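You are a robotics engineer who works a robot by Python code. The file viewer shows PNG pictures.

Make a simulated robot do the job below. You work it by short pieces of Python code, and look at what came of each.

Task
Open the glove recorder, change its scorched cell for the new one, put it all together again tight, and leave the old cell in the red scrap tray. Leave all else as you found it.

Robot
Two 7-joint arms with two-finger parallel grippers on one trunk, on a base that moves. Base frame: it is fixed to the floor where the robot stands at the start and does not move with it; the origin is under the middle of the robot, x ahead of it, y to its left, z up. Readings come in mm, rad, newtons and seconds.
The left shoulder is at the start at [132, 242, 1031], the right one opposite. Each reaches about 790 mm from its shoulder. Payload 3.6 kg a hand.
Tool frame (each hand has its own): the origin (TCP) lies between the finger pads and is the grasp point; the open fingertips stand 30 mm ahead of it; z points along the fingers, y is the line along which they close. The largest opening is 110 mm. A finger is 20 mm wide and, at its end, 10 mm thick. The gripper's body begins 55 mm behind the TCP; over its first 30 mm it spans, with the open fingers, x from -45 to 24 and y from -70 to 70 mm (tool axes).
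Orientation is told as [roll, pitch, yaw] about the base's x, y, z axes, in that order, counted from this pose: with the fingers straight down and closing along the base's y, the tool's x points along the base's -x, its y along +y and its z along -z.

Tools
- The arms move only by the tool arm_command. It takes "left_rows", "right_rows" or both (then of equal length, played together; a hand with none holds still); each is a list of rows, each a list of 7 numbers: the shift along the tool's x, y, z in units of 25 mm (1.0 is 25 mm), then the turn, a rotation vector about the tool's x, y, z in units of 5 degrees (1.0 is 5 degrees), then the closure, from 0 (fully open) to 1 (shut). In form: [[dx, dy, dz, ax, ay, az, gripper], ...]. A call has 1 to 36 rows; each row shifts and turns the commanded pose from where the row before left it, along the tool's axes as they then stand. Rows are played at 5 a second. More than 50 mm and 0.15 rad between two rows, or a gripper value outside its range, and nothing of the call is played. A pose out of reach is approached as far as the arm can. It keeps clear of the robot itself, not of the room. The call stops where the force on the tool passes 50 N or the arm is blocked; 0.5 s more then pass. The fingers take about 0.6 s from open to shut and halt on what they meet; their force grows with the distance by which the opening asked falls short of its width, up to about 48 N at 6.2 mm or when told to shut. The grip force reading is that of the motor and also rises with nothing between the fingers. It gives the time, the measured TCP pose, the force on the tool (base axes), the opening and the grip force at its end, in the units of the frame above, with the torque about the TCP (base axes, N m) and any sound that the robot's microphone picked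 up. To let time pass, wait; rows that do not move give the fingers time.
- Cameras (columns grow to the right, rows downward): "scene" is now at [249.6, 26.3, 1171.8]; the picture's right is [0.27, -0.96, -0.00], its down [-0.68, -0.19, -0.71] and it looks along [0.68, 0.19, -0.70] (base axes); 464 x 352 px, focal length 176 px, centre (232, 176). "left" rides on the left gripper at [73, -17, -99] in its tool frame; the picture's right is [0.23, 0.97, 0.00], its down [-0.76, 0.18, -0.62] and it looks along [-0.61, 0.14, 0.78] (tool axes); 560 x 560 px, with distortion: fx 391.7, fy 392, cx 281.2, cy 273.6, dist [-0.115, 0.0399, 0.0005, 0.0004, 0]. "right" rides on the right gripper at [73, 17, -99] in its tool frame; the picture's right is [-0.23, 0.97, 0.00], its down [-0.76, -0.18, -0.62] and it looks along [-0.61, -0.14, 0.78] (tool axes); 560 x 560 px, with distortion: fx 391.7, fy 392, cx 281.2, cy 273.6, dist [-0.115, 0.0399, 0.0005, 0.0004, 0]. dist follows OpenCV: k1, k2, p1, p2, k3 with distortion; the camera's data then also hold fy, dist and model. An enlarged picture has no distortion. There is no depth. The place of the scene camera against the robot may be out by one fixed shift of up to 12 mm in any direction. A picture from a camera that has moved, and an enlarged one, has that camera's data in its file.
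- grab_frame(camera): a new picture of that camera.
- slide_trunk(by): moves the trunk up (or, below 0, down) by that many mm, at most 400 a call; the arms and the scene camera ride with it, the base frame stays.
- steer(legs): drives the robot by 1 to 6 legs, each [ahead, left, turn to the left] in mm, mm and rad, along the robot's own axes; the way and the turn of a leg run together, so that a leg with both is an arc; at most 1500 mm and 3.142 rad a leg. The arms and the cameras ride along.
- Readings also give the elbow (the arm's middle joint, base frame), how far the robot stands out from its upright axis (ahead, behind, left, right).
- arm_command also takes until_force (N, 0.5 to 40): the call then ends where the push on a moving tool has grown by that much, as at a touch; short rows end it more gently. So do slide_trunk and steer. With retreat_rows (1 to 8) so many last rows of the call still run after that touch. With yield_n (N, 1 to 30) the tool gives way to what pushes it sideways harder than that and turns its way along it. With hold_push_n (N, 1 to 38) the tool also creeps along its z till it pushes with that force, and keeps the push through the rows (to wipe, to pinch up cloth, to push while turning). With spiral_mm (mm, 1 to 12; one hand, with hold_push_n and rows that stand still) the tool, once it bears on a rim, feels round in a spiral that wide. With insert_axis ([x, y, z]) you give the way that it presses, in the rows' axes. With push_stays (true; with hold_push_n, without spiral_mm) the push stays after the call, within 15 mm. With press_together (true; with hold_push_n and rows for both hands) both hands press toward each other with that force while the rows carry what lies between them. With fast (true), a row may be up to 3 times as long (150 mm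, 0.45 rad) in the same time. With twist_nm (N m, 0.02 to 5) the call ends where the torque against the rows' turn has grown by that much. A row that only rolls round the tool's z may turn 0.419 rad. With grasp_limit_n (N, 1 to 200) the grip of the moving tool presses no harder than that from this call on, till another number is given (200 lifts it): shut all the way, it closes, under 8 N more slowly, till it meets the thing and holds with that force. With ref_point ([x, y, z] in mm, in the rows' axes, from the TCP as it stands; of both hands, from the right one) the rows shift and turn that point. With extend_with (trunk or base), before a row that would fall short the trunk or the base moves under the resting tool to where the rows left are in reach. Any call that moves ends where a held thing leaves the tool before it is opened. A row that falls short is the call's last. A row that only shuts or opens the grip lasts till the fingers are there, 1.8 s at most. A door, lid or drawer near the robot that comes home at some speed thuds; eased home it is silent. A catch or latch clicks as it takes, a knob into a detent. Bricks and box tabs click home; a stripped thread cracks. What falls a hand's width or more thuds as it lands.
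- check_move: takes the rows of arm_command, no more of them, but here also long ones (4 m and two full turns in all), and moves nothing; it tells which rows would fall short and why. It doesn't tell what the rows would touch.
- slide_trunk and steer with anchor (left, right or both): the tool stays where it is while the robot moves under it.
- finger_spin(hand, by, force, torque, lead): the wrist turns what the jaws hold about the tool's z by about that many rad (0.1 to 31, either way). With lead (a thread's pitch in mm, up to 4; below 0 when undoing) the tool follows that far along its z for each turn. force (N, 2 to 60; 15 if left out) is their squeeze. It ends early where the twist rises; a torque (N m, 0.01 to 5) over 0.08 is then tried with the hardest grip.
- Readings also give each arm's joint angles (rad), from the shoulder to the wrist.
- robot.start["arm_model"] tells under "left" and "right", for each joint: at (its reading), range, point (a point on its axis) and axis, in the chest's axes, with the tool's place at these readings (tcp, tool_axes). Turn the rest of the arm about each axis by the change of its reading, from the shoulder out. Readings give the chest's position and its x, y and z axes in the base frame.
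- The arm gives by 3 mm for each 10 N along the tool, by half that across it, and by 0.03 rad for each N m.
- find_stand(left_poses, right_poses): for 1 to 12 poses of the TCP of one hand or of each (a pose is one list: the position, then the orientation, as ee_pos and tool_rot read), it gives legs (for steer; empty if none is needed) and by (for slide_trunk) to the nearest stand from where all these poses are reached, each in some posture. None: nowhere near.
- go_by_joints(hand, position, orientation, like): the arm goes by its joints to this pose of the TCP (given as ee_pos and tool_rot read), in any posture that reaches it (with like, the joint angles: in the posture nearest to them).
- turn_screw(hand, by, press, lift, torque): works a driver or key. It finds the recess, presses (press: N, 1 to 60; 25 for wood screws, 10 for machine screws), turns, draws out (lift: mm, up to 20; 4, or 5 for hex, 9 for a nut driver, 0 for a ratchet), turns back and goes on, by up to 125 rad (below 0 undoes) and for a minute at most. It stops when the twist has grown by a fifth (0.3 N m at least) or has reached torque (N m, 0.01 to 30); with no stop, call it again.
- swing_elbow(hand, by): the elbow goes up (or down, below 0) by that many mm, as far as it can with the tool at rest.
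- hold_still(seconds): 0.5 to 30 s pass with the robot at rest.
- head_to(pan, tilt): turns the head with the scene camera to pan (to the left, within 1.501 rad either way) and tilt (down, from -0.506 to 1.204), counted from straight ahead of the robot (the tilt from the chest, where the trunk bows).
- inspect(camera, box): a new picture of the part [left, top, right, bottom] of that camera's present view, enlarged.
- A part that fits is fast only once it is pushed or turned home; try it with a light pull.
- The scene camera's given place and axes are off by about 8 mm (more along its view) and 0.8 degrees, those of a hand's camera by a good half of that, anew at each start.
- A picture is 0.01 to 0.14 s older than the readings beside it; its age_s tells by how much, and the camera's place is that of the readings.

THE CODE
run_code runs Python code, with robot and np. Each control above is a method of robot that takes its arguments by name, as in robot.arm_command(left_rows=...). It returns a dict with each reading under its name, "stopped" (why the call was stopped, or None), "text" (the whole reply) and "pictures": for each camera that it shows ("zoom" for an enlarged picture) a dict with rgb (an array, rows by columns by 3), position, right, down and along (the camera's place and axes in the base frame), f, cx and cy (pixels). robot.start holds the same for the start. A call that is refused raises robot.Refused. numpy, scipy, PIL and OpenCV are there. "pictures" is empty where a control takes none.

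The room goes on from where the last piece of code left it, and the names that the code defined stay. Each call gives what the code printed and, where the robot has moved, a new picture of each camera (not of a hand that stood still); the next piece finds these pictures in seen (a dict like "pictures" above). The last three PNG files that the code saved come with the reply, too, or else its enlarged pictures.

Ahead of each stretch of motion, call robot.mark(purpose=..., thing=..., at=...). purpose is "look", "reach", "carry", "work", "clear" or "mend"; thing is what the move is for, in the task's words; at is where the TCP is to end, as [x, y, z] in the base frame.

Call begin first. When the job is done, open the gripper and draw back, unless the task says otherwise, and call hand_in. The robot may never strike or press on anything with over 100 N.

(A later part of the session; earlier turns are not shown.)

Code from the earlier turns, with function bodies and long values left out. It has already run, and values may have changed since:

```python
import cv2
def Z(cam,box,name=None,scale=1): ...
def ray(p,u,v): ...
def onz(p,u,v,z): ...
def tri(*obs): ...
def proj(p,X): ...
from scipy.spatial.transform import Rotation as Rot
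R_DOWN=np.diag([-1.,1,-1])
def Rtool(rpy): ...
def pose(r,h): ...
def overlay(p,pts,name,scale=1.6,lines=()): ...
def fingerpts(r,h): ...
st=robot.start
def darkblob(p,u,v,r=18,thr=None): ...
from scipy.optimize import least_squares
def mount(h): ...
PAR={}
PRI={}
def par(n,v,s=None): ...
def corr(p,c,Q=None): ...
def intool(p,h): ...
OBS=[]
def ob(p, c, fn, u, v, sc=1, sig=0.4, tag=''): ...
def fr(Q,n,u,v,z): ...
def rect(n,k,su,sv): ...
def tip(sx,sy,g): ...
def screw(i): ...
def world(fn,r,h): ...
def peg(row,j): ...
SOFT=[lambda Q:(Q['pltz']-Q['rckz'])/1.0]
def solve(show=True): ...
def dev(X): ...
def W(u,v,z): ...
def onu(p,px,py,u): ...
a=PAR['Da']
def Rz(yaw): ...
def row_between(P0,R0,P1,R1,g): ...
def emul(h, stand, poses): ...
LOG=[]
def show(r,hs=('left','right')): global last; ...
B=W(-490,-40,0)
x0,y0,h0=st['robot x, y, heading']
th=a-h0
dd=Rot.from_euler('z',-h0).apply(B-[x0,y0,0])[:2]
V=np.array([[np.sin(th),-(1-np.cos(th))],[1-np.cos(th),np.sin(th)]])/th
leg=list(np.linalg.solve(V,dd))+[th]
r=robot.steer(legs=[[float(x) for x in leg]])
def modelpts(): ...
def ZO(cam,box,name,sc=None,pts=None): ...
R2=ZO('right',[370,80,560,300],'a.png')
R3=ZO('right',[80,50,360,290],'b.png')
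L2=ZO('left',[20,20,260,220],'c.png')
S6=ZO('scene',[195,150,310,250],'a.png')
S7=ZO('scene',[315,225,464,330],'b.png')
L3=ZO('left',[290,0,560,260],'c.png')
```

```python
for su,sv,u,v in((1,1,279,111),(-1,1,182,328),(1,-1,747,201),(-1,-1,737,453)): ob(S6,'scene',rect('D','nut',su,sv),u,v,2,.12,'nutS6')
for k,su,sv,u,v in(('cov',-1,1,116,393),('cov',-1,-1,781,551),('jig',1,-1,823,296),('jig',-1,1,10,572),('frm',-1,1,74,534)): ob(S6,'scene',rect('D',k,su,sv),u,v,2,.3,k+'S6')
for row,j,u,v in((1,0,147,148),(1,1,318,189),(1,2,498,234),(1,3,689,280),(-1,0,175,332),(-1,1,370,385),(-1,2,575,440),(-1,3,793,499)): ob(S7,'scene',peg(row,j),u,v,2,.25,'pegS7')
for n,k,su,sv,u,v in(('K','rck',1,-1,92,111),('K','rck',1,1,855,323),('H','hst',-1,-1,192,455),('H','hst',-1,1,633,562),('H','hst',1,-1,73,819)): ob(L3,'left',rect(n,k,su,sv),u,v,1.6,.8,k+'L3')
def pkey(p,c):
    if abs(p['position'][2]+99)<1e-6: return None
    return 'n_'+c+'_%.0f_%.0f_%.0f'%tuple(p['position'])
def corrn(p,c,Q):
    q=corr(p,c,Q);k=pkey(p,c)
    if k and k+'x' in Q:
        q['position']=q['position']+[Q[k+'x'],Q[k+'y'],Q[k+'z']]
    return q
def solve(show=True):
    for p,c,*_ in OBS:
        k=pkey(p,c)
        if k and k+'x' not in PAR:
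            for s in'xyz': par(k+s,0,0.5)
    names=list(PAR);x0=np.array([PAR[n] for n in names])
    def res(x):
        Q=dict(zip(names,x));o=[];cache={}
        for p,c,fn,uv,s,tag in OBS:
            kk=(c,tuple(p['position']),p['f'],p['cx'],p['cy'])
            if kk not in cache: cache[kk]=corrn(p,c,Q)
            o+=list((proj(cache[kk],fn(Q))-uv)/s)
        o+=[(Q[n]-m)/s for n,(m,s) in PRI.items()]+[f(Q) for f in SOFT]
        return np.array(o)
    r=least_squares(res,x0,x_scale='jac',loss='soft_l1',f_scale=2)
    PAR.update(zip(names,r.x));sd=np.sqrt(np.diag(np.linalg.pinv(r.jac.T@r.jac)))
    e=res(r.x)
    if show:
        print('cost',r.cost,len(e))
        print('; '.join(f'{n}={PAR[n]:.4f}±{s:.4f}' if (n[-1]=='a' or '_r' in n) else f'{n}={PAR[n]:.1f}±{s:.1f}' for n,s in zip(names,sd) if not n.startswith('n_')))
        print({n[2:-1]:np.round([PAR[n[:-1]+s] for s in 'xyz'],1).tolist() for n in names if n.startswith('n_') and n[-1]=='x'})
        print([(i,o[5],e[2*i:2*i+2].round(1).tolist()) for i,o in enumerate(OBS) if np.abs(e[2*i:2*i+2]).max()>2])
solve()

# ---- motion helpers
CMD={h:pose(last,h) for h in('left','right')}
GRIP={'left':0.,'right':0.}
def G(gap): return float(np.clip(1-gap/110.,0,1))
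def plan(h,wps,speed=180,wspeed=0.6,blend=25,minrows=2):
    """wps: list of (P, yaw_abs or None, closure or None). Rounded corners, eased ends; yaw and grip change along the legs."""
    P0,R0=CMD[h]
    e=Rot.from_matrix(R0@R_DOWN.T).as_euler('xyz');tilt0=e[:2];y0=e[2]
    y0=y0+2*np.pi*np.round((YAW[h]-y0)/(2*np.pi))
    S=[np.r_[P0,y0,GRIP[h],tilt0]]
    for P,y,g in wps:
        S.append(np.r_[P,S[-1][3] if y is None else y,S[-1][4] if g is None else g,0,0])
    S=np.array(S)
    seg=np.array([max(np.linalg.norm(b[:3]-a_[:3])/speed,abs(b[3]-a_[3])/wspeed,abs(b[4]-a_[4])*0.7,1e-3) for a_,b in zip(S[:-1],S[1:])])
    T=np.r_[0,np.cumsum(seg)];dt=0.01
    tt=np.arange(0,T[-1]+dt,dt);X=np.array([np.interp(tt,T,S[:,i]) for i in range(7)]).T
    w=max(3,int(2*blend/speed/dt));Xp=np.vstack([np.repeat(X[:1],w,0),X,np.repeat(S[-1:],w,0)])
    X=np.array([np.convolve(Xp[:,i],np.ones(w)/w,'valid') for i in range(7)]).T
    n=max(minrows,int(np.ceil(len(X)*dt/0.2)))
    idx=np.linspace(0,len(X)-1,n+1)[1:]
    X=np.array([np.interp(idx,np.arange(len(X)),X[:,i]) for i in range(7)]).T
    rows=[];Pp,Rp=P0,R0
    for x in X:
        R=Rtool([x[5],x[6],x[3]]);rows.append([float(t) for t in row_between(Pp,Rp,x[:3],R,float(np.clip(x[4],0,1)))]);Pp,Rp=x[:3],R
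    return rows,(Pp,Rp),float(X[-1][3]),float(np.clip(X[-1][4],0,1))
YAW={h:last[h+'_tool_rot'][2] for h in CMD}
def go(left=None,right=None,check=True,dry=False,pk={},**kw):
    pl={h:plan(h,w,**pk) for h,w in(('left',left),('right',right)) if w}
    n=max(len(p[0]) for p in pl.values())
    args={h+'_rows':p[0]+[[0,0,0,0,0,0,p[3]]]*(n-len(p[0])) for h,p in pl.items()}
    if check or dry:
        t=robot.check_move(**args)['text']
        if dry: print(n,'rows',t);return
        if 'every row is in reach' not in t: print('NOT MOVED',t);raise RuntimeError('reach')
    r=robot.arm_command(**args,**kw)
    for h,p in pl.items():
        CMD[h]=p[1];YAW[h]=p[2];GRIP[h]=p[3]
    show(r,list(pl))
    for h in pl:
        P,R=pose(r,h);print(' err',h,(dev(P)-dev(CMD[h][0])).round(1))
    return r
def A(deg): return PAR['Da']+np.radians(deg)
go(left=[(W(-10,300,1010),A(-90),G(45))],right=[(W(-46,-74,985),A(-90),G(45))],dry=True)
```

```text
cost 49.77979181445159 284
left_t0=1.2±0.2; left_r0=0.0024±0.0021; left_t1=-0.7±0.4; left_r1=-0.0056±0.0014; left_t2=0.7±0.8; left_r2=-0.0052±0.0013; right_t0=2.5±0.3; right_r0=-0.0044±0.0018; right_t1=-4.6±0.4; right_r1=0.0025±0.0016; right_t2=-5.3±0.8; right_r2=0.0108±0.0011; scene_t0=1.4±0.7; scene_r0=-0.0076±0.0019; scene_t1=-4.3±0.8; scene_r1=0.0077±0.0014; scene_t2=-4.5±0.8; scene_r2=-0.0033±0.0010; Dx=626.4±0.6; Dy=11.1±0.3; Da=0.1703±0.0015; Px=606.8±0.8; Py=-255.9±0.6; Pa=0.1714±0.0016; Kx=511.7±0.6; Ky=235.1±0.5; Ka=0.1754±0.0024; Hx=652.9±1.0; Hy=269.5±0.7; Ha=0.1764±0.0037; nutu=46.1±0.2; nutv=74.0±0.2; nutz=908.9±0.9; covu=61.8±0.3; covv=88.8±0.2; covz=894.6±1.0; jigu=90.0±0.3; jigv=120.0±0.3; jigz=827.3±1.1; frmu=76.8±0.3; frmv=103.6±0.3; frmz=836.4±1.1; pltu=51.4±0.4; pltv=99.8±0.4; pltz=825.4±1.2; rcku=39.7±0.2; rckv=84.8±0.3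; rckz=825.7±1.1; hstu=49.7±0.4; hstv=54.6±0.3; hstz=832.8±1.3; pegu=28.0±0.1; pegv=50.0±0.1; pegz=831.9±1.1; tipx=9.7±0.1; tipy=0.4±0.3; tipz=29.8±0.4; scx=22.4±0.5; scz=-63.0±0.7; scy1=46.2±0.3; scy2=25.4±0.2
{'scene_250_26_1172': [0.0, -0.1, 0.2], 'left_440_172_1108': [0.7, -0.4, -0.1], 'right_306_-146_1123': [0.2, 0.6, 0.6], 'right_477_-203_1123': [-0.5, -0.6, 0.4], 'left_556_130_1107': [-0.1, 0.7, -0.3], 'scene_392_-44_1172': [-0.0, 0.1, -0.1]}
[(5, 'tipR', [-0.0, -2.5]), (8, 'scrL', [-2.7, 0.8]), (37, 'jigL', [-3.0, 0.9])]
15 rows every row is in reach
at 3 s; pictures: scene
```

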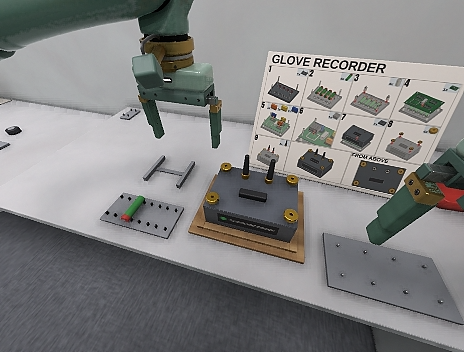

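```python
robot.mark(purpose='reach',thing='front right nut of the glove recorder',at=list(W(-46,-74,928.5)))
r=go(left=[(W(-10,300,1010),A(-90),G(45))],right=[(W(-46,-74,985),A(-90),G(45)),(W(-46,-74,950),None,None)])
```

```text
t 7.4 stopped: None
left dev [  -9.9  299.6 1010.1] rot [ -0.06   0.   -90.14] F [0.0, 0.0, 0.0] T [-0.03, 0.02, -0.02] gap 44.7 gf 0.1 q [ 2.38  1.15 -1.61  1.89  2.83 -2.42  0.14]
right dev [-47.3 -73.8 951.3] rot [  0.11  -0.06 -90.26] F [-0.7, 0.2, -0.3] T [-0.05, -0.01, -0.03] gap 44.1 gf 0.2 q [ 2.03  0.33 -1.36  1.93 -2.13  2.21 -0.71]
left joints allow a turn about the tool's z of: [3.142, -3.142] | right joints allow a turn about the tool's z of: [4.189, -2.443]
 err left [ 0.1 -0.4  0.1]
 err right [-1.3  0.2  1.3]
at 7 s; pictures: scene, right, left
```

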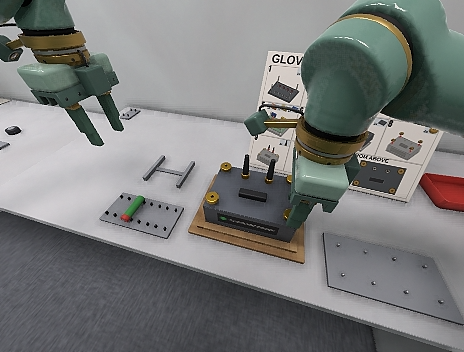

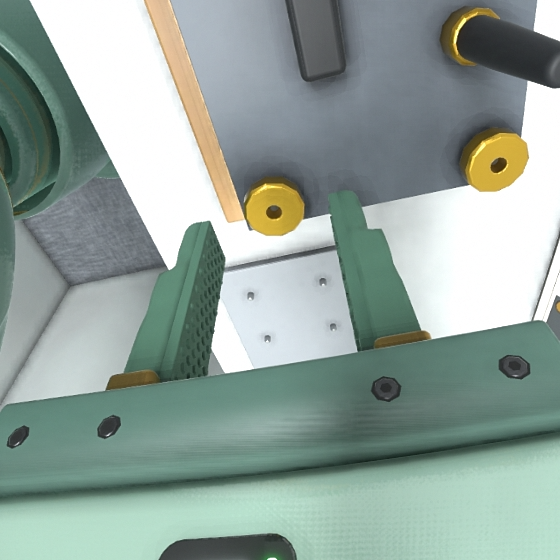

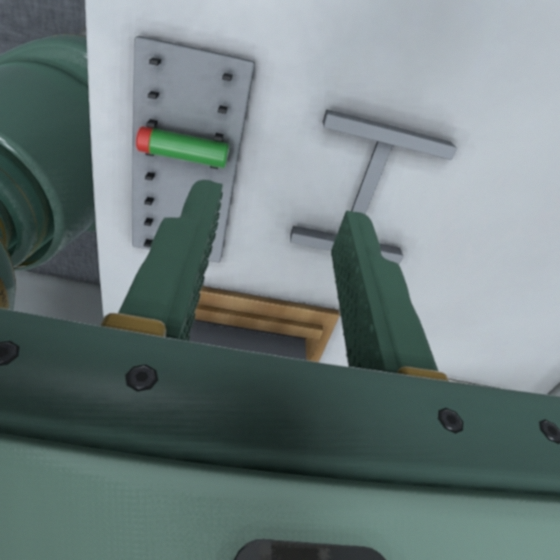

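```python
for h in('left','right'):
    P,R=pose(last,h);p=seen[h];print(h,R.T@(p['position']-P))
def tips(r,h):
    P,R=pose(r,h);return [P+R@tip(sx,sy,r[h+'_finger_gap'])(PAR) for sx in(1,-1) for sy in(1,-1)]
R4=ZO('right',[180,160,380,360],'a.png',pts=modelpts()+tips(last,'right'))
R5=ZO('right',[400,0,560,200],'b.png')
L4=ZO('left',[120,20,470,290],'c.png',pts=modelpts()+tips(last,'left'))
```

```text
left [ 73.05 -17.04 -99.58]
right [ 73.82  17.73 -96.34]
at 7 s; pictures: a.png, b.png, c.png
```

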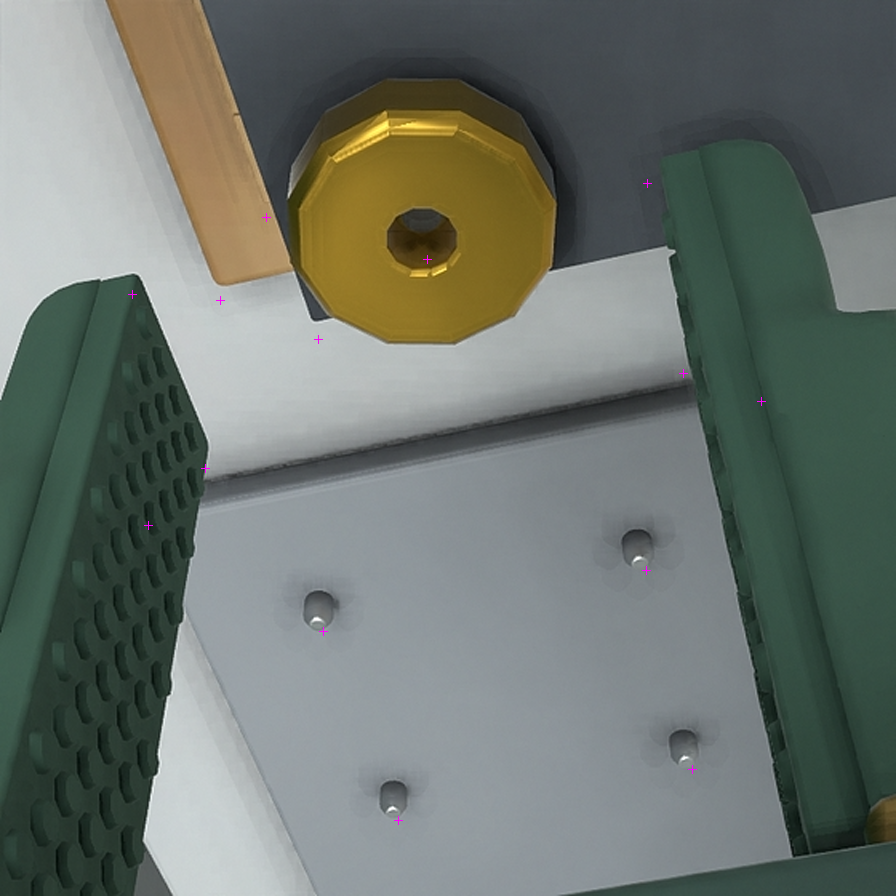

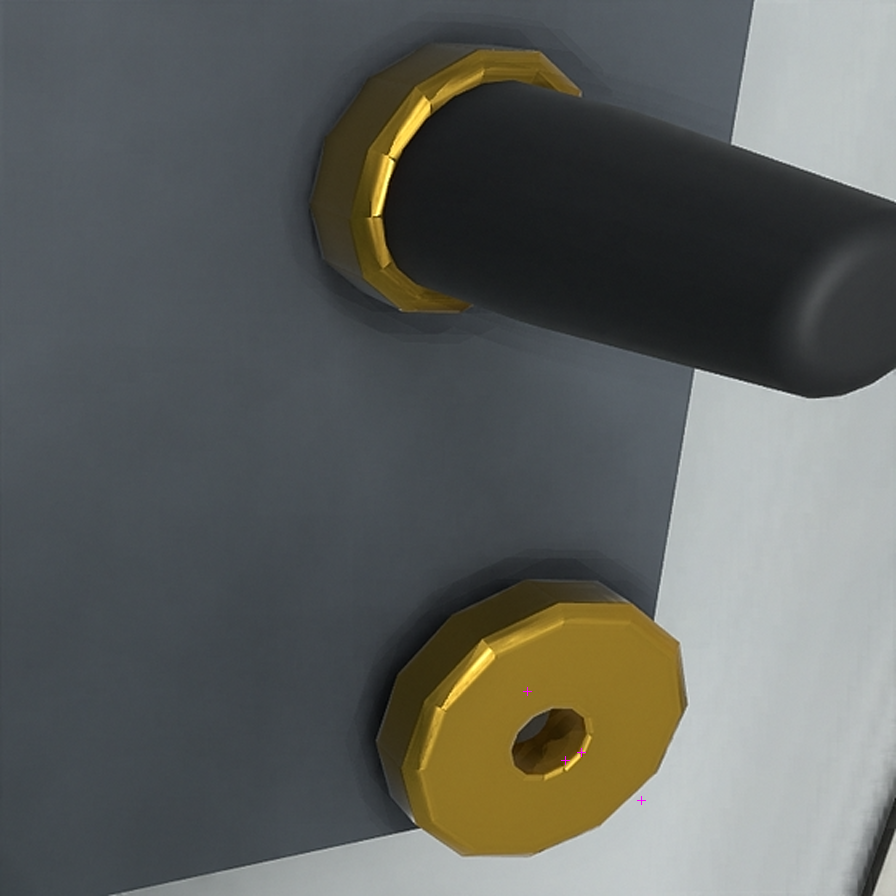

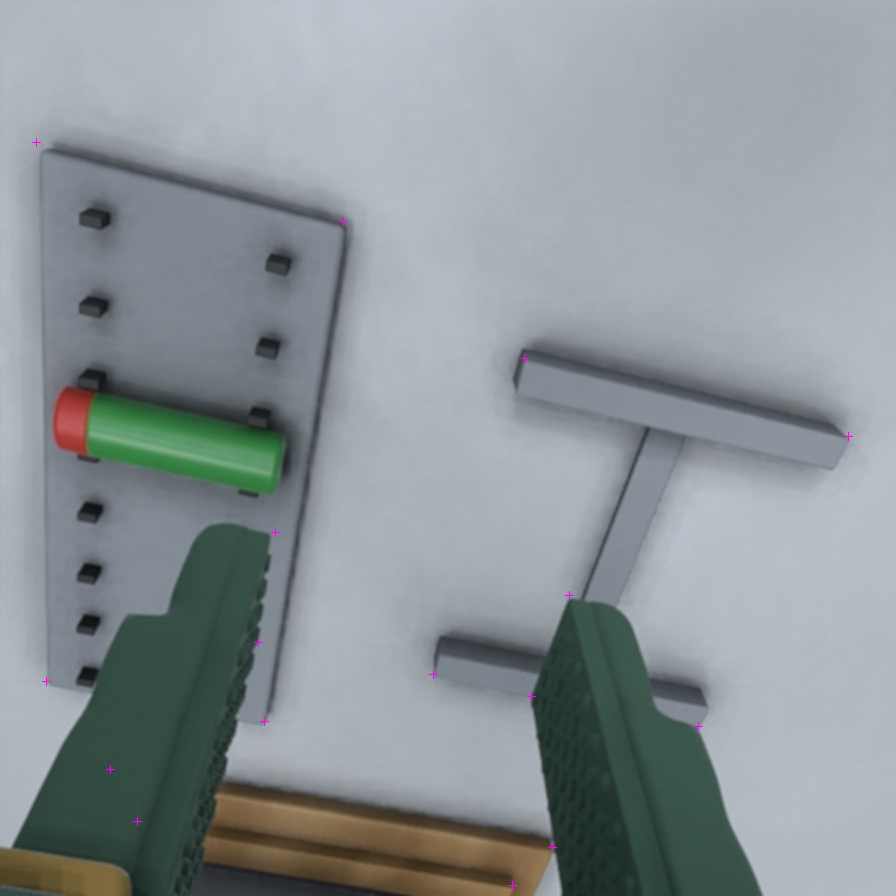

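```python
AM=robot.start['arm_model']
def fk(r,h,q=None):
    m=AM[h];q=np.array(r[h+'_joint angles']) if q is None else q
    T=np.eye(4)
    for i in range(7):
        Rj=Rot.from_rotvec(np.array(m['axis'][i])/np.linalg.norm(m['axis'][i])*(q[i]-m['at'][i])).as_matrix();p=np.array(m['point'][i])
        Tj=np.eye(4);Tj[:3,:3]=Rj;Tj[:3,3]=p-Rj@p;T=T@Tj
    P=T[:3,:3]@m['tcp']+T[:3,3];R=T[:3,:3]@np.array(m['tool_axes']).T
    C=np.array(r['chest axes']).T
    return C@P+r['chest position'],C@R
def campose(p,h):
    m=mount(h);C=np.array([p['right'],p['down'],p['along']]).T;Cm=np.array([m['right'],m['down'],m['along']]).T
    R=C@Cm.T;return p['position']-R@m['position'],R
def rpyd(R): return np.degrees(Rot.from_matrix(R@R_DOWN.T).as_euler('xyz')-[0,0,PAR['Da']]).round(2)
g=robot.grab_frame(camera='right');print(g.keys(),g['text'])
for h,ps in(('right',(seen['right'],R4,g['pictures']['right'])),('left',(seen['left'],L4))):
    print(h,'cmd',dev(CMD[h][0]),'ee',dev(pose(last,h)[0]),rpyd(pose(last,h)[1]),'fk',dev(fk(last,h)[0]),rpyd(fk(last,h)[1]))
    for p in ps: print('  cam',dev(campose(p,h)[0]),rpyd(campose(p,h)[1]))
print(last['text'])
```

```text
dict_keys(['stopped', 'text', 'taken', 'pictures']) taken
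right cmd [-46. -74. 950.] ee [-47.32 -73.81 951.3 ] [  0.11  -0.06 -90.26] fk [-48.17 -74.22 951.72] [  0.12  -0.14 -90.09]
  cam [-46.5  -73.29 948.84] [  0.07  -0.21 -90.14]
  cam [-46.5  -73.29 948.84] [  0.07  -0.21 -90.14]
  cam [-46.5  -73.29 948.84] [  0.07  -0.21 -90.14]
left cmd [ -10.  300. 1010.] ee [  -9.92  299.55 1010.1 ] [ -0.06   0.   -90.14] fk [ -11.76  299.62 1010.93] [ -0.11   0.08 -90.24]
  cam [ -10.13  299.52 1010.72] [ -0.13  -0.05 -90.17]
  cam [ -10.13  299.52 1010.72] [ -0.13  -0.05 -90.17]
t: 7.4
left_ee_pos: [565.9, 304.6, 1010.1]
left_tool_rot: [-0.001, 0.0, -1.403]
left_force: [0.0, 0.0, 0.0]
left_wrist_torque: [-0.03, 0.02, -0.02]
left_finger_gap: 44.7
left_grasp_force: 0.1
left_joint angles: [2.379, 1.148, -1.611, 1.89, 2.827, -2.424, 0.145]
left_elbow: [328.1, 440.1, 1100.7]
right_ee_pos: [592.3, -69.7, 951.3]
right_tool_rot: [0.002, -0.001, -1.405]
right_force: [-0.7, 0.2, -0.3]
right_wrist_torque: [-0.05, -0.01, -0.03]
right_finger_gap: 44.1
right_grasp_force: 0.2
right_joint angles: [2.033, 0.326, -1.356, 1.927, -2.131, 2.206, -0.714]
right_elbow: [627.7, -354.2, 1078.2]
left joints allow a turn about the tool's z of: [3.142, -3.142]
right joints allow a turn about the tool's z of: [4.189, -2.443]
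trunk travel left (down, up): [-150.0, 613.0]
robot x, y, heading: [148.0, -115.9, 0.172]
stands out: [535.0, 299.0, 581.0, 374.0]
chest position: [261.8, -93.6, 1036.3]
chest axes: [[0.9359, 0.1596, -0.3141], [-0.1681, 0.9858, -0.0001], [0.3096, 0.0529, 0.9494]]
head pan, tilt: [0.272, 0.78]
at 7 s; pictures: none, as the robot has not moved
```

```python
def avgpic(p,h,r=None):
    """picture with its pose replaced by the mean of camera- and TCP-readings"""
    r=r or last
    P1,R1=campose(p,h);P2,R2=pose(r,h);P=(P1+P2)/2;R=Rot.from_matrix([R1,R2]).mean().as_matrix()
    m=mount(h);q=dict(p);q['position']=P+R@m['position']
    for k in('right','down','along'): q[k]=R@m[k]
    return q
def corrn(p,c,Q):
    q=corr(p,c,Q);k=pkey(p,c)
    if k and k+'x' in Q:
        q['position']=q['position']+[Q[k+'x'],Q[k+'y'],Q[k+'z']]
        if k+'R' in Q:
            M=Rot.from_rotvec([Q[k+'R'],Q[k+'P'],Q[k+'Y']]).as_matrix()
            for kk in('right','down','along'): q[kk]=M@q[kk]
    return q
def addnuis(st_=0.65,sr=0.001):
    for p,c,*_ in OBS:
        k=pkey(p,c)
        if k:
            for s in'xyz':
                PAR.setdefault(k+s,0.);PRI[k+s]=(0,st_)
            for s in'RPY':
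                PAR.setdefault(k+s,0.);PRI[k+s]=(0,sr)
def truepose(p,h):
    k=pkey(p,h);q=dict(p);q['position']=p['position']+[PAR[k+s] for s in'xyz']
    M=Rot.from_rotvec([PAR[k+s] for s in'RPY']).as_matrix()
    for kk in('right','down','along'): q[kk]=M@p[kk]
    return campose(q,h)
def tipg(sx,sy,gn): return lambda Q: np.array([sx*Q['tipx'],sy*(Q[gn]/2+Q['tipy']),Q['tipz']])
par('gR1',44.7,0.5);par('gL1',44.9,0.5)
for sx,sy,u,v in((1,-1,137,273),(-1,-1,209,449),(1,1,661,157)): ob(intool(R4,'right'),'right',tipg(sx,sy,'gR1'),u,v,1.6,.5,'tipR4')
for sx,sy,u,v in((1,-1,271,534),(1,1,569,599),(-1,1,532,698)): ob(intool(L4,'left'),'left',tipg(sx,sy,'gL1'),u,v,1.6,.7,'tipL4')
R4a,R5a,L4a=avgpic(R4,'right'),avgpic(R5,'right'),avgpic(L4,'left')
ob(R4a,'right',rect('D','nut',-1,-1),422,239,1.6,.3,'nutR4');ob(R5a,'right',rect('D','nut',1,-1),552,743,1.6,.3,'nutR5')
ob(R4a,'right',rect('D','cov',-1,-1),313,322,1.6,.7,'covR4');ob(R4a,'right',rect('D','jig',-1,-1),218,286,1.6,.8,'jigR4')
for row,j,u,v in((-1,0,317.5,624),(-1,1,393,812),(1,0,639.5,562),(1,1,685.5,760)): ob(R4a,'right',peg(row,j),u,v,1.6,.3,'pegR4')
for n,k,su,sv,u,v in(('K','rck',-1,1,42,150),('K','rck',1,1,346,225),('K','rck',-1,-1,48,685),('K','rck',1,-1,266,723),('H','hst',-1,1,526,358),('H','hst',1,1,848,440),('H','hst',-1,-1,435,674),('D','jig',1,1,554,847)): ob(L4a,'left',rect(n,k,su,sv),u,v,1.6,.8,k+'L4')
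addnuis();solve()
P,R=truepose(R4a,'right');print('true right',dev(P),rpyd(R),'cmd',dev(CMD['right'][0]))
P,R=truepose(L4a,'left');print('true left',dev(P),rpyd(R),'cmd',dev(CMD['left'][0]))
q=corrn(R4a,'right',PAR)
print('nut FR',dev(onz(q,422/1.6,239/1.6,PAR['nutz'])),[dev(onz(q,u/1.6,v/1.6,PAR['nutz']-.7)) for u,v in((388,344),(456,343),(385,113),(459,113),(297,214),(556,208))])
print('hole',[dev(onz(q,u/1.6,v/1.6,PAR['nutz'])) for u,v in((387,240),(457,238))])
```

```text
cost 55.97537942466472 360
left_t0=1.4±0.2; left_r0=0.0036±0.0017; left_t1=-0.5±0.3; left_r1=-0.0069±0.0013; left_t2=0.2±0.6; left_r2=-0.0048±0.0012; right_t0=2.4±0.2; right_r0=-0.0035±0.0015; right_t1=-4.4±0.3; right_r1=0.0034±0.0014; right_t2=-5.7±0.6; right_r2=0.0113±0.0011; scene_t0=0.7±0.8; scene_r0=-0.0088±0.0018; scene_t1=-5.0±0.8; scene_r1=0.0087±0.0016; scene_t2=-4.4±0.8; scene_r2=-0.0025±0.0012; Dx=626.2±0.4; Dy=11.3±0.3; Da=0.1690±0.0014; Px=605.9±0.5; Py=-255.4±0.6; Pa=0.1706±0.0017; Kx=511.8±0.4; Ky=234.9±0.4; Ka=0.1746±0.0021; Hx=652.9±0.6; Hy=269.4±0.5; Ha=0.1737±0.0032; nutu=46.0±0.1; nutv=73.9±0.1; nutz=909.3±0.7; covu=61.7±0.2; covv=88.8±0.2; covz=894.9±0.8; jigu=89.8±0.3; jigv=119.9±0.3; jigz=827.5±0.9; frmu=76.7±0.2; frmv=103.4±0.3; frmz=836.8±0.9; pltu=51.3±0.4; pltv=99.7±0.4; pltz=826.3±0.9; rcku=39.6±0.2; rckv=84.6±0.2; rckz=826.3±0.8; hstu=49.7±0.3; hstv=54.6±0.2; hstz=832.8±0.9; pegu=27.9±0.1; pegv=49.9±0.1; pegz=832.7±0.8; tipx=9.7±0.1; tipy=0.5±0.2; tipz=29.8±0.4; scx=22.7±0.4; scz=-63.5±0.6; scy1=46.0±0.3; scy2=25.3±0.2; gR1=45.0±0.3; gL1=45.1±0.3
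{'scene_250_26_1172': [0.1, 0.1, 0.2], 'left_440_172_1108': [1.2, -0.2, -0.5], 'right_306_-146_1123': [-0.0, 0.6, 0.8], 'right_477_-203_1123': [-0.6, -0.3, 0.3], 'left_556_130_1107': [0.1, 0.9, -0.6], 'scene_392_-44_1172': [-0.1, -0.1, -0.2], 'right_597_6_1049': [0.4, -0.6, 0.5], 'left_537_374_1109': [-0.7, 0.1, 0.5]}
[(5, 'tipR', [0.1, -2.9]), (8, 'scrL', [-2.5, 0.8]), (37, 'jigL', [-2.4, 0.9])]
true right [-46.27 -74.52 950.63] [  0.1   -0.16 -90.1 ] cmd [-45.71 -74.3  950.  ]
true left [ -10.96  299.46 1010.89] [ -0.11  -0.02 -90.09] cmd [ -10.19  299.75 1010.  ]
nut FR [-45.95 -73.85 909.27] [array([-52.21, -84.83, 908.57]), array([-45.69, -86.34, 908.57]), array([-46.1 , -61.  , 908.57]), array([-39.67, -62.59, 908.57]), array([-56.69, -68.85, 908.57]), array([-33.15, -74.07, 908.57])]
hole [array([-49.16, -73.16, 909.27]), array([-42.75, -74.54, 909.27])]
at 7 s; pictures: none, as the robot has not moved
```

```python
DF=dict(x=PAR['Dx'],y=PAR['Dy'],a=0.1695)
def dev(X):
    a=DF['a'];d=np.array(X,float)-[DF['x'],DF['y'],0]
    return np.array([d[0]*np.cos(a)+d[1]*np.sin(a),-d[0]*np.sin(a)+d[1]*np.cos(a),d[2]])
def W(u,v,z):
    a=DF['a'];return np.array([DF['x']+u*np.cos(a)-v*np.sin(a),DF['y']+u*np.sin(a)+v*np.cos(a),z])
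def A(deg): return DF['a']+np.radians(deg)
def devF(F):
    a=DF['a'];return np.array([F[0]*np.cos(a)+F[1]*np.sin(a),-F[0]*np.sin(a)+F[1]*np.cos(a),F[2]])
def rpyd(R): return np.degrees(Rot.from_matrix(R@R_DOWN.T).as_euler('xyz')-[0,0,DF['a']]).round(2)
def show(r,hs=('left','right')):
    LOG.append({k:v for k,v in r.items() if k!='pictures'})
    global last; last=r
    print('t',r.get('t'),'stopped:',r.get('stopped'))
    for h in hs:
        if h+'_ee_pos' in r:
            print(h,'dev',dev(r[h+'_ee_pos']).round(1),'rot',rpyd(pose(r,h)[1]),'F',devF(r[h+'_force']).round(1),'T',devF(r[h+'_wrist_torque']).round(2),'gap',r[h+'_finger_gap'],'gf',r[h+'_grasp_force'],'q',np.round(r[h+'_joint angles'],2))
    known=('t:','left_ee','left_tool','left_force:','left_wrist','left_fin','left_gra','left_joint','left_elb','right_ee','right_tool','right_force:','right_wrist','right_fin','right_gra','right_joint','right_elb','trunk travel','robot x','stands out','chest','head pan','left joints','right joints')
    ex=[l for l in r['text'].split('\n') if not l.startswith(known)]
    if ex: print(' | '.join(ex))
    extra=[k for k in r if k not in st and k not in('pictures',) and 'joints allow' not in k]
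    if extra: print({k:r[k] for k in extra})
def grip(h,g,n=1,**kw):
    r=robot.arm_command(**{h+'_rows':[[0,0,0,0,0,0,g]]*n},**kw);GRIP[h]=g;show(r,[h]);return r
r=go(right=[(W(-45.7,-73.8,928.4),A(-104.4),G(38))],pk=dict(speed=60,blend=8),until_force=8)
robot.mark(purpose='work',thing='front right nut of the glove recorder',at=list(W(-46,-74,928.5)))
r=grip('right',1.0,3,grasp_limit_n=30)
```

```text
t 9.5 stopped: None
right dev [-46.1 -74.3 928. ] rot [   0.06    0.   -104.36] F [ 0.1 -0.8 -0.8] T [-0.02  0.02  0.  ] gap 38.5 gf 0.1 q [ 1.96  0.33 -1.35  1.95 -2.2   2.21 -0.45]
 err right [-0.4 -0.5 -0.4]
t 10.6 stopped: None
right dev [-46.2 -74.8 929.8] rot [   0.06    0.   -104.36] F [ 1.6 -0.4  1.7] T [ 0.01 -0.01 -0.02] gap 24.1 gf 28.1 q [ 1.97  0.33 -1.35  1.95 -2.19  2.21 -0.46]
left_mean force: [0.43, -0.02, 0.22] | right_mean force: [0.54, 0.45, 0.96]
{'left_mean force': [0.43, -0.02, 0.22], 'right_mean force': [0.54, 0.45, 0.96]}
at 11 s; pictures: scene, right
```

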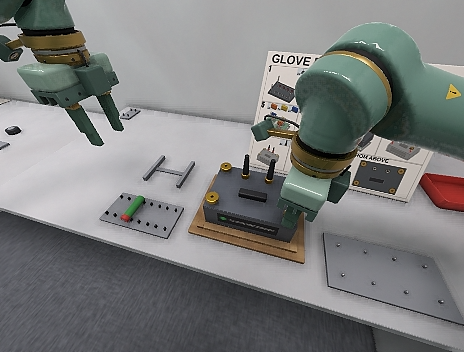

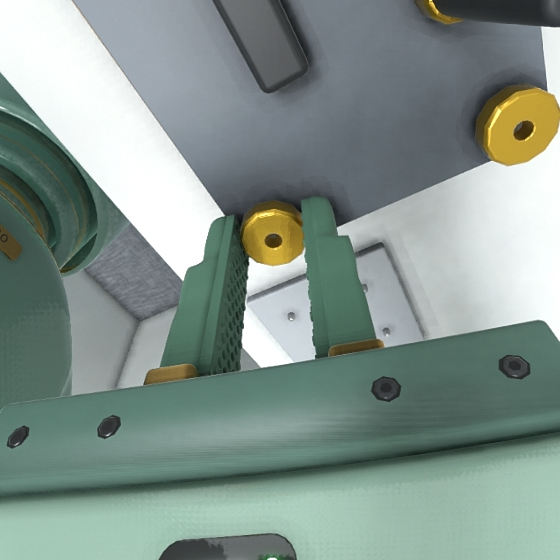

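```python
def toolpic(p,h): return corr(intool(p,h),h)
def ontz(p,h,u,v,z): return onz(toolpic(p,h),u,v,z)
N1=Z('right',[215,175,335,295],'a.png',1.6)
def roll(h,deg,n=1,hold=0,**kw):
    # deg about tool z (positive = tighten)
    r=robot.arm_command(**{h+'_rows':[[0,0,0,0,0,deg/5/n,GRIP[h]]]*n+[[0,0,0,0,0,0,GRIP[h]]]*hold},**kw)
    CMD[h]=(CMD[h][0],CMD[h][1]@Rot.from_euler('z',np.radians(deg)).as_matrix());YAW[h]-=np.radians(deg)
    show(r,[h]);return r
r=roll('right',-1.5,1)
r=roll('right',-2,1)
```

```text
t 11.1 stopped: None
right dev [-46.2 -74.8 929.8] rot [   0.11   -0.11 -103.1 ] F [2.  0.9 2.7] T [ 0.02 -0.03 -0.11] gap 24.1 gf 27.5 q [ 1.97  0.33 -1.36  1.95 -2.19  2.2  -0.48]
t 11.5 stopped: None
right dev [-46.2 -74.8 929.8] rot [   0.11   -0.11 -101.21] F [ 2.  -2.9  1.7] T [-0.04 -0.06 -0.09] gap 24.1 gf 27.4 q [ 1.98  0.33 -1.36  1.95 -2.18  2.2  -0.5 ]
at 12 s; pictures: scene, right, a.png
```

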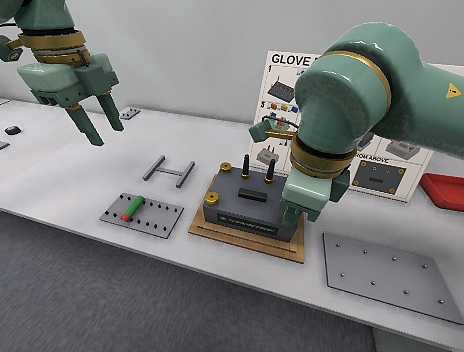

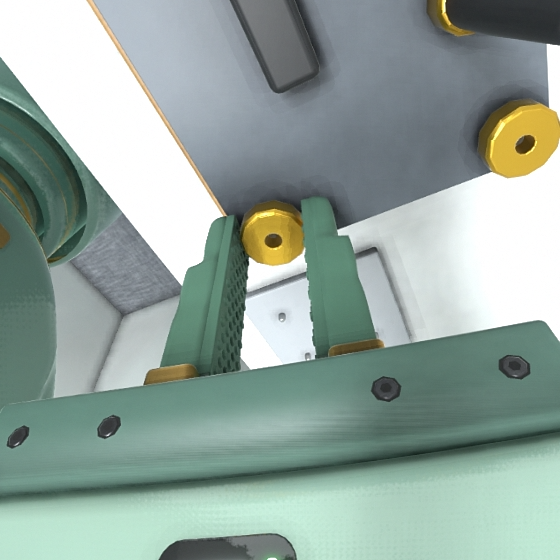

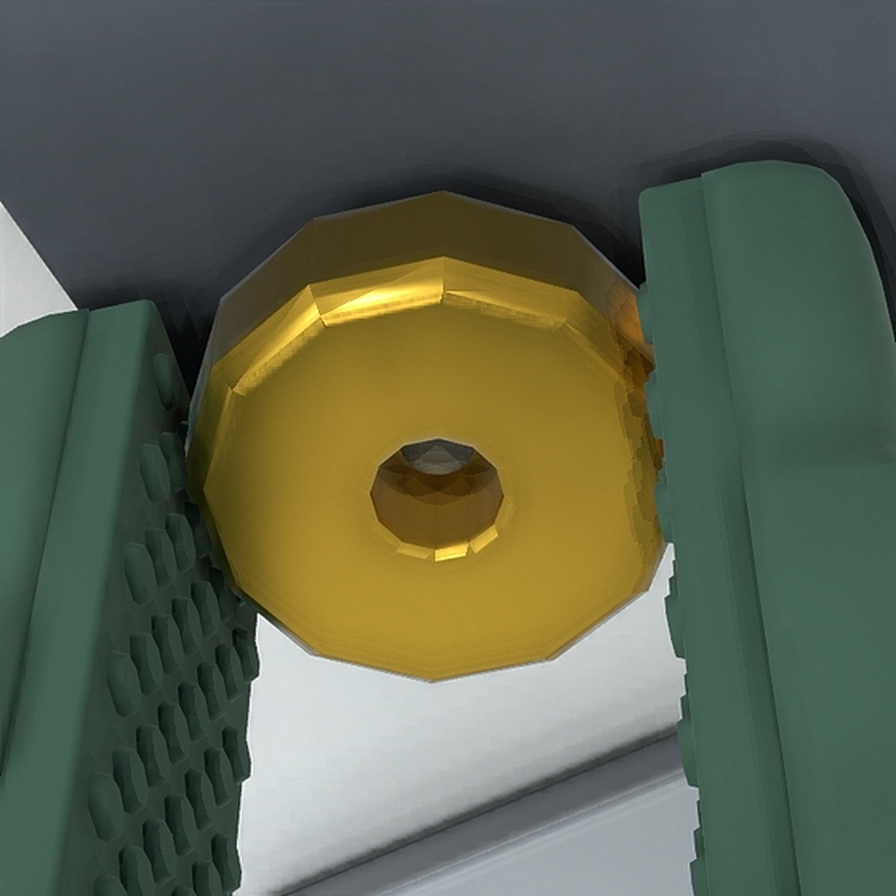

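```python
N2=Z('right',[215,175,335,295],'a.png',1.6)
def nutfit(p,h,verts,hole,sc=1.6,Rr=13.0):
    # verts: outer top-face 12-gon vertices; find tool z at which they lie on radius Rr
    best=None
    for z in np.arange(10,45,0.05):
        c=ontz(p,h,hole[0]/sc,hole[1]/sc,z);V=np.array([ontz(p,h,u/sc,v/sc,z+0.7) for u,v in verts])
        rr=np.linalg.norm(V[:,:2]-c[:2],axis=1);e=abs(rr.mean()-Rr)
        if best is None or e<best[0]: best=(e,c,rr,np.degrees(np.arctan2(V[:,1]-c[1],V[:,0]-c[0]))%30)
    print('centre in tool',best[1],'radii',best[2],'angles',best[3])
nutfit(N1,'right',[(444,256),(311,286),(569,284),(434,682),(316,656),(553,659),(648,591)],(437,494))
for z in(18.5,19,19.5,20): print(ontz(N1,'right',437/1.6,494/1.6,z))
print([ (proj(toolpic(N1,'right'),tip(1,s,24.1)(PAR))*1.6).round() for s in(1,-1)])
```

```text
centre in tool [-0.73 -0.27 22.6 ] radii [13.36 13.18 13.49 12.66 12.72 12.69 12.9 ] angles [15.69 16.45 12.72 15.01 14.95 14.89 14.69]
[ 1.93  0.44 18.5 ]
[ 1.61  0.35 19.  ]
[ 1.28  0.27 19.5 ]
[ 0.96  0.18 20.  ]
[array([635., 194.]), array([156., 299.])]
at 12 s; pictures: a.png
```

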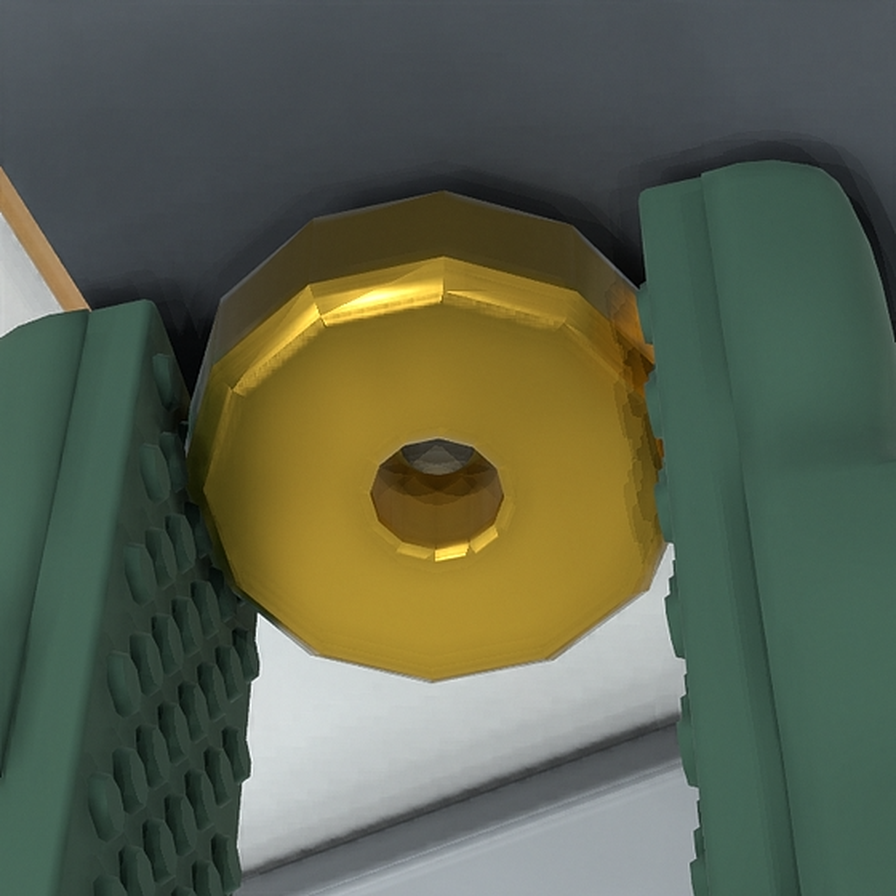

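```python
r=robot.finger_spin(hand='right',by=-31,force=20,torque=0.3,lead=-1.0);show(r,['right']);print(r['text'])
```

```text
t 81.2 stopped: None
right dev [-44.2 -73.4 933.1] rot [ 0.46  0.17 29.25] F [-0.1  0.3 -0.4] T [-0.01  0.01 -0.02] gap 38.6 gf 0.1 q [ 2.33  0.34 -1.73  1.94 -1.7   1.7  -2.64]
left_mean force: [0.01, -0.24, -0.09] | right_mean force: [0.08, 0.28, -0.43] | fingers rolled: -17.977 | strokes: 7
{'left_mean force': [0.01, -0.24, -0.09], 'right_mean force': [0.08, 0.28, -0.43], 'fingers rolled': -17.977, 'strokes': 7}
t: 81.2
left_ee_pos: [565.9, 304.5, 1010.1]
left_tool_rot: [-0.001, 0.0, -1.403]
left_force: [0.1, 0.6, 0.2]
left_mean force: [0.01, -0.24, -0.09]
left_wrist_torque: [-0.01, 0.01, 0.0]
left_finger_gap: 44.7
left_grasp_force: 0.1
left_joint angles: [2.379, 1.148, -1.611, 1.89, 2.827, -2.424, 0.145]
left_elbow: [326.9, 439.1, 1098.0]
right_ee_pos: [595.0, -68.5, 933.1]
right_tool_rot: [0.008, 0.003, 0.68]
right_force: [-0.2, 0.3, -0.4]
right_mean force: [0.08, 0.28, -0.43]
right_wrist_torque: [-0.01, 0.01, -0.02]
right_finger_gap: 38.6
right_grasp_force: 0.1
right_joint angles: [2.33, 0.339, -1.726, 1.939, -1.696, 1.705, -2.635]
right_elbow: [608.0, -357.5, 1157.7]
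trunk travel left (down, up): [-149.0, 614.0]
robot x, y, heading: [148.0, -115.9, 0.172]
stands out: [535.0, 299.0, 581.0, 376.0]
chest position: [261.8, -93.6, 1036.3]
chest axes: [[0.9359, 0.1596, -0.3141], [-0.1681, 0.9858, -0.0001], [0.3096, 0.0529, 0.9494]]
head pan, tilt: [0.272, 0.78]
fingers rolled: -17.977
strokes: 7
at 81 s; pictures: scene, right
```

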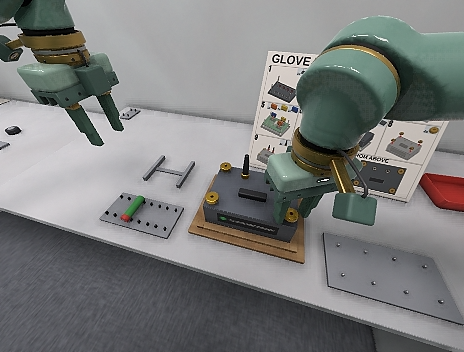

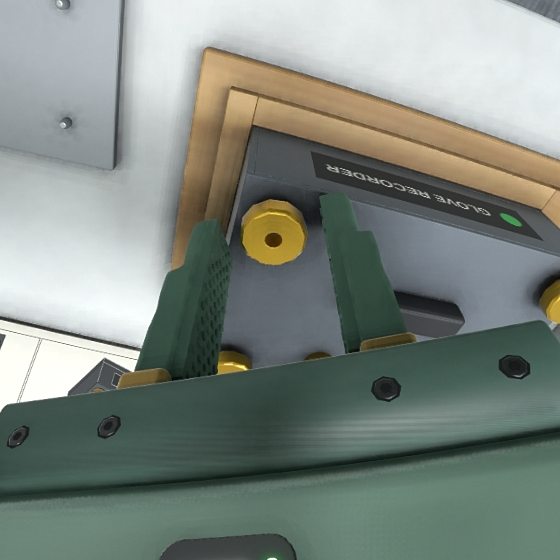

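```python
N3=Z('right',[215,175,335,295],'a.png',1.6)
S8=ZO('scene',[255,180,333,240],'b.png')
R6=ZO('right',[30,0,400,300],'c.png')
print(dev(campose(N3,'right')[0]),rpyd(campose(N3,'right')[1]))
```

```text
[-45.67 -73.73 932.5 ] [ 0.37  0.07 29.32]
at 81 s; pictures: a.png, b.png, c.png
```

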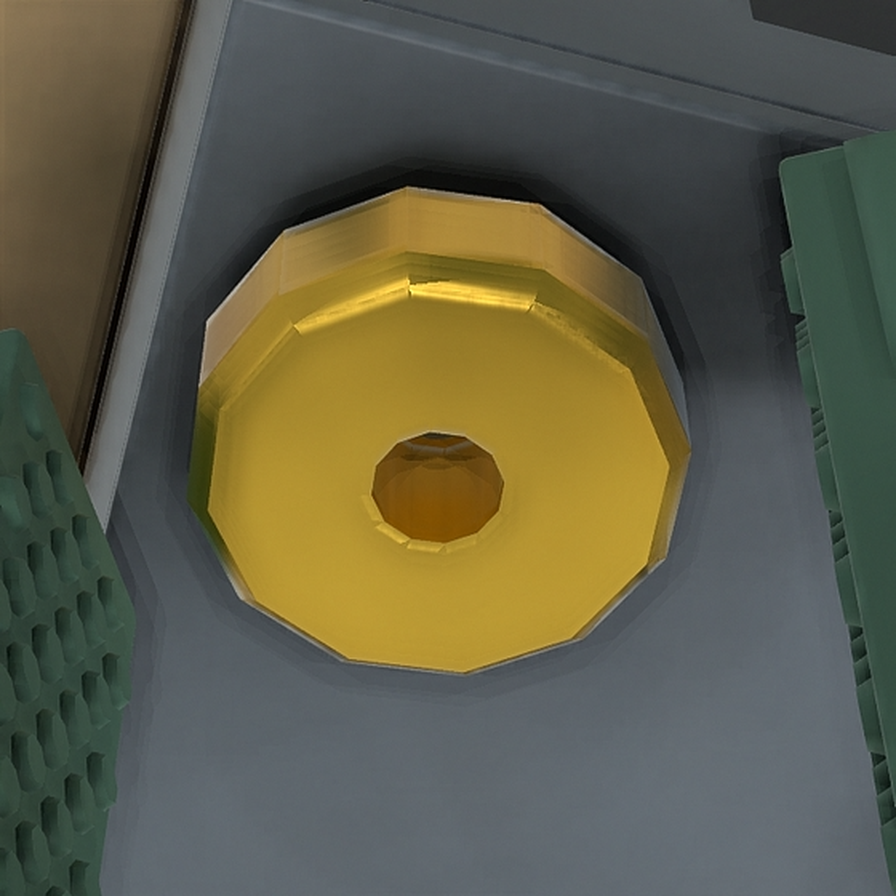

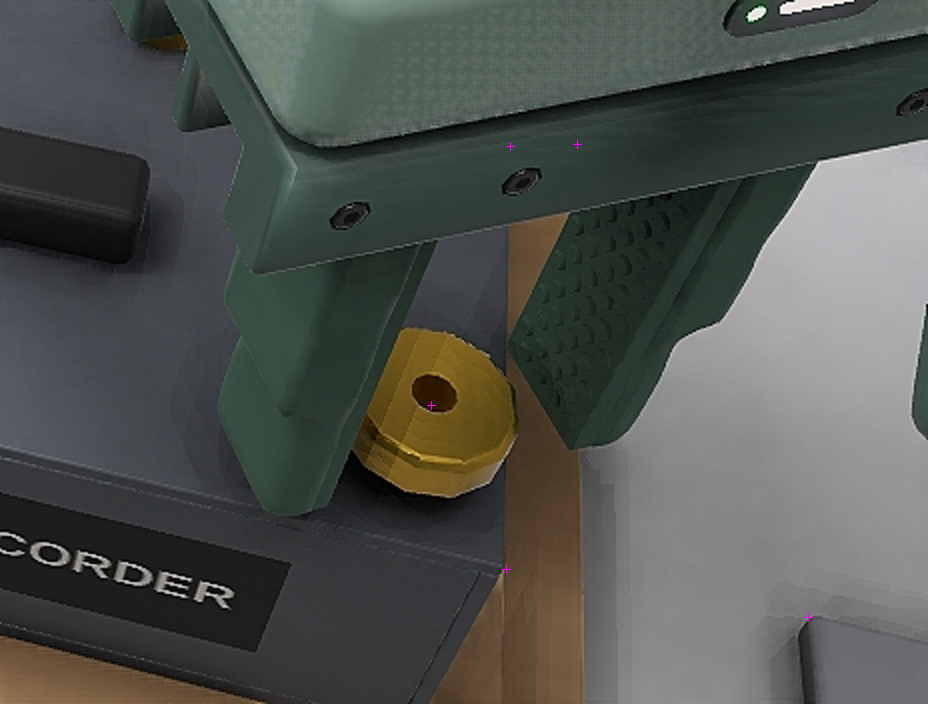

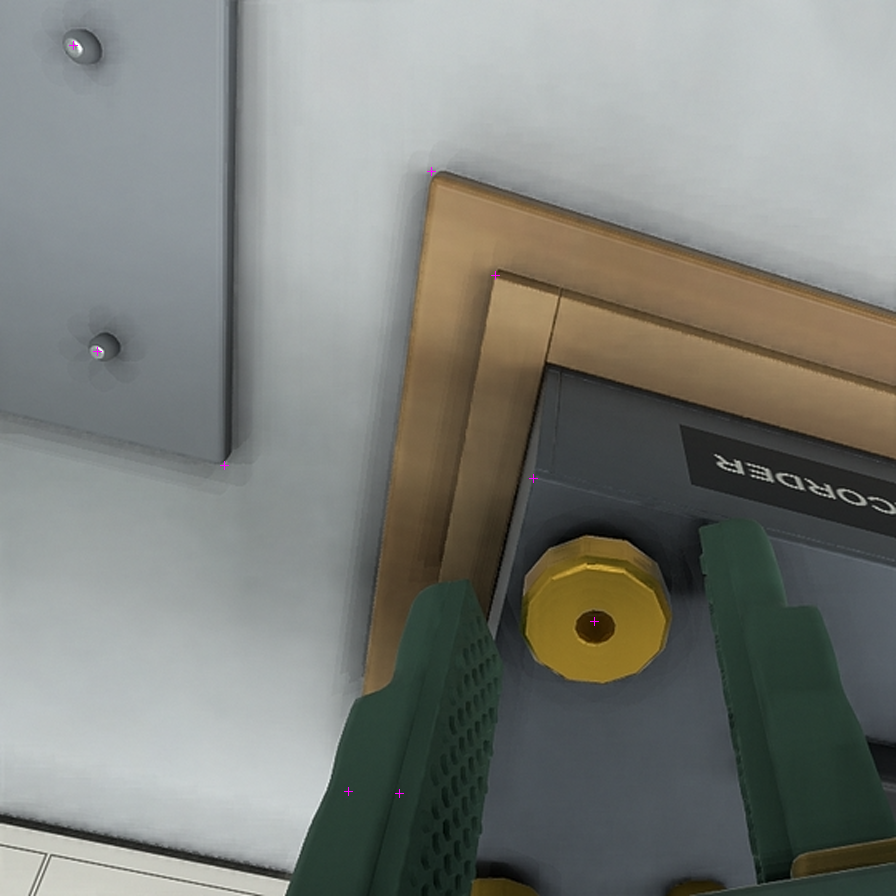

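```python
r=robot.finger_spin(hand='right',by=-18,force=20,lead=-1.0);show(r,['right'])
```

```text
t 97.3 stopped: it has come off its thread and is still held
right dev [-45. -74. 940.] rot [ 0.57  0.23 29.54] F [ 0.3  0.5 -0.8] T [-0.02 -0.01  0.01] gap 23.4 gf 18.5 q [ 2.34  0.34 -1.72  1.93 -1.68  1.71 -2.65]
fingers rolled: -3.142 | strokes: 2 | stopped: it has come off its thread and is still held
{'fingers rolled': -3.142, 'strokes': 2}
at 97 s; pictures: scene, right
```

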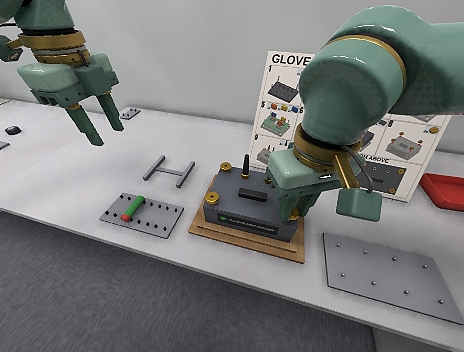

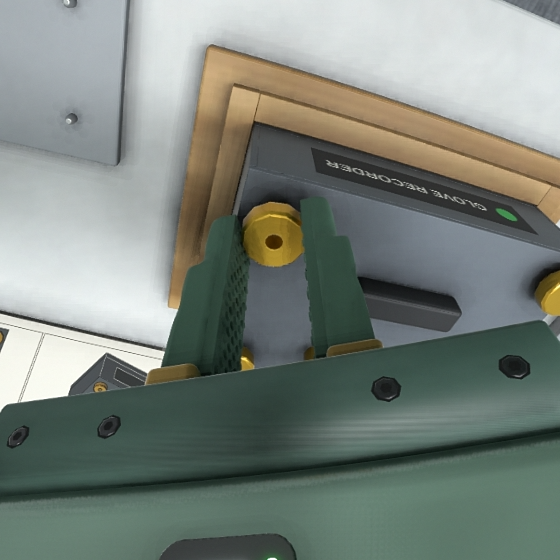

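```python
def sync(h,r=None):
    r=r or last
    g=robot.grab_frame(camera=h)['pictures'][h]
    P1,R1=campose(g,h);P2,R2=pose(r,h)
    CMD[h]=((P1+P2)/2,Rot.from_matrix([R1,R2]).mean().as_matrix());YAW[h]=r[h+'_tool_rot'][2]
    print('sync',h,dev(CMD[h][0]),rpyd(CMD[h][1]))
def nuthole(p,guess=(272.8,241),R=None):
    """centre of the nut's hole in a zoomed picture: darker blob in the yellow face"""
    im=p['rgb'].astype(float);g=cv2.GaussianBlur(im[:,:,1],(0,0),1.2)
    return g
N4=Z('right',[215,175,335,295],'a.png',1.6)
sync('right');GRIP['right']=1.0
for row in(-1,1):
    for j in range(2): print(row,j,dev(peg(row,j)(PAR)))
pg=dev(peg(-1,1)(PAR))
go(right=[(W(-45.4,-74,962),None,None),(W(-75,-180,945),A(-40),None),(W(pg[0],pg[1],900),A(-60),None),(W(pg[0],pg[1],880),None,None)],dry=True)
```

```text
sync right [-44.87 -74.41 939.27] [ 0.53  0.16 29.51]
-1 0 [ -92.96 -184.62  832.7 ]
-1 1 [ -92.9  -234.48  832.7 ]
1 0 [ -37.11 -184.55  832.7 ]
1 1 [ -37.05 -234.42  832.7 ]
16 rows every row is in reach
at 97 s; pictures: scene, a.png
```

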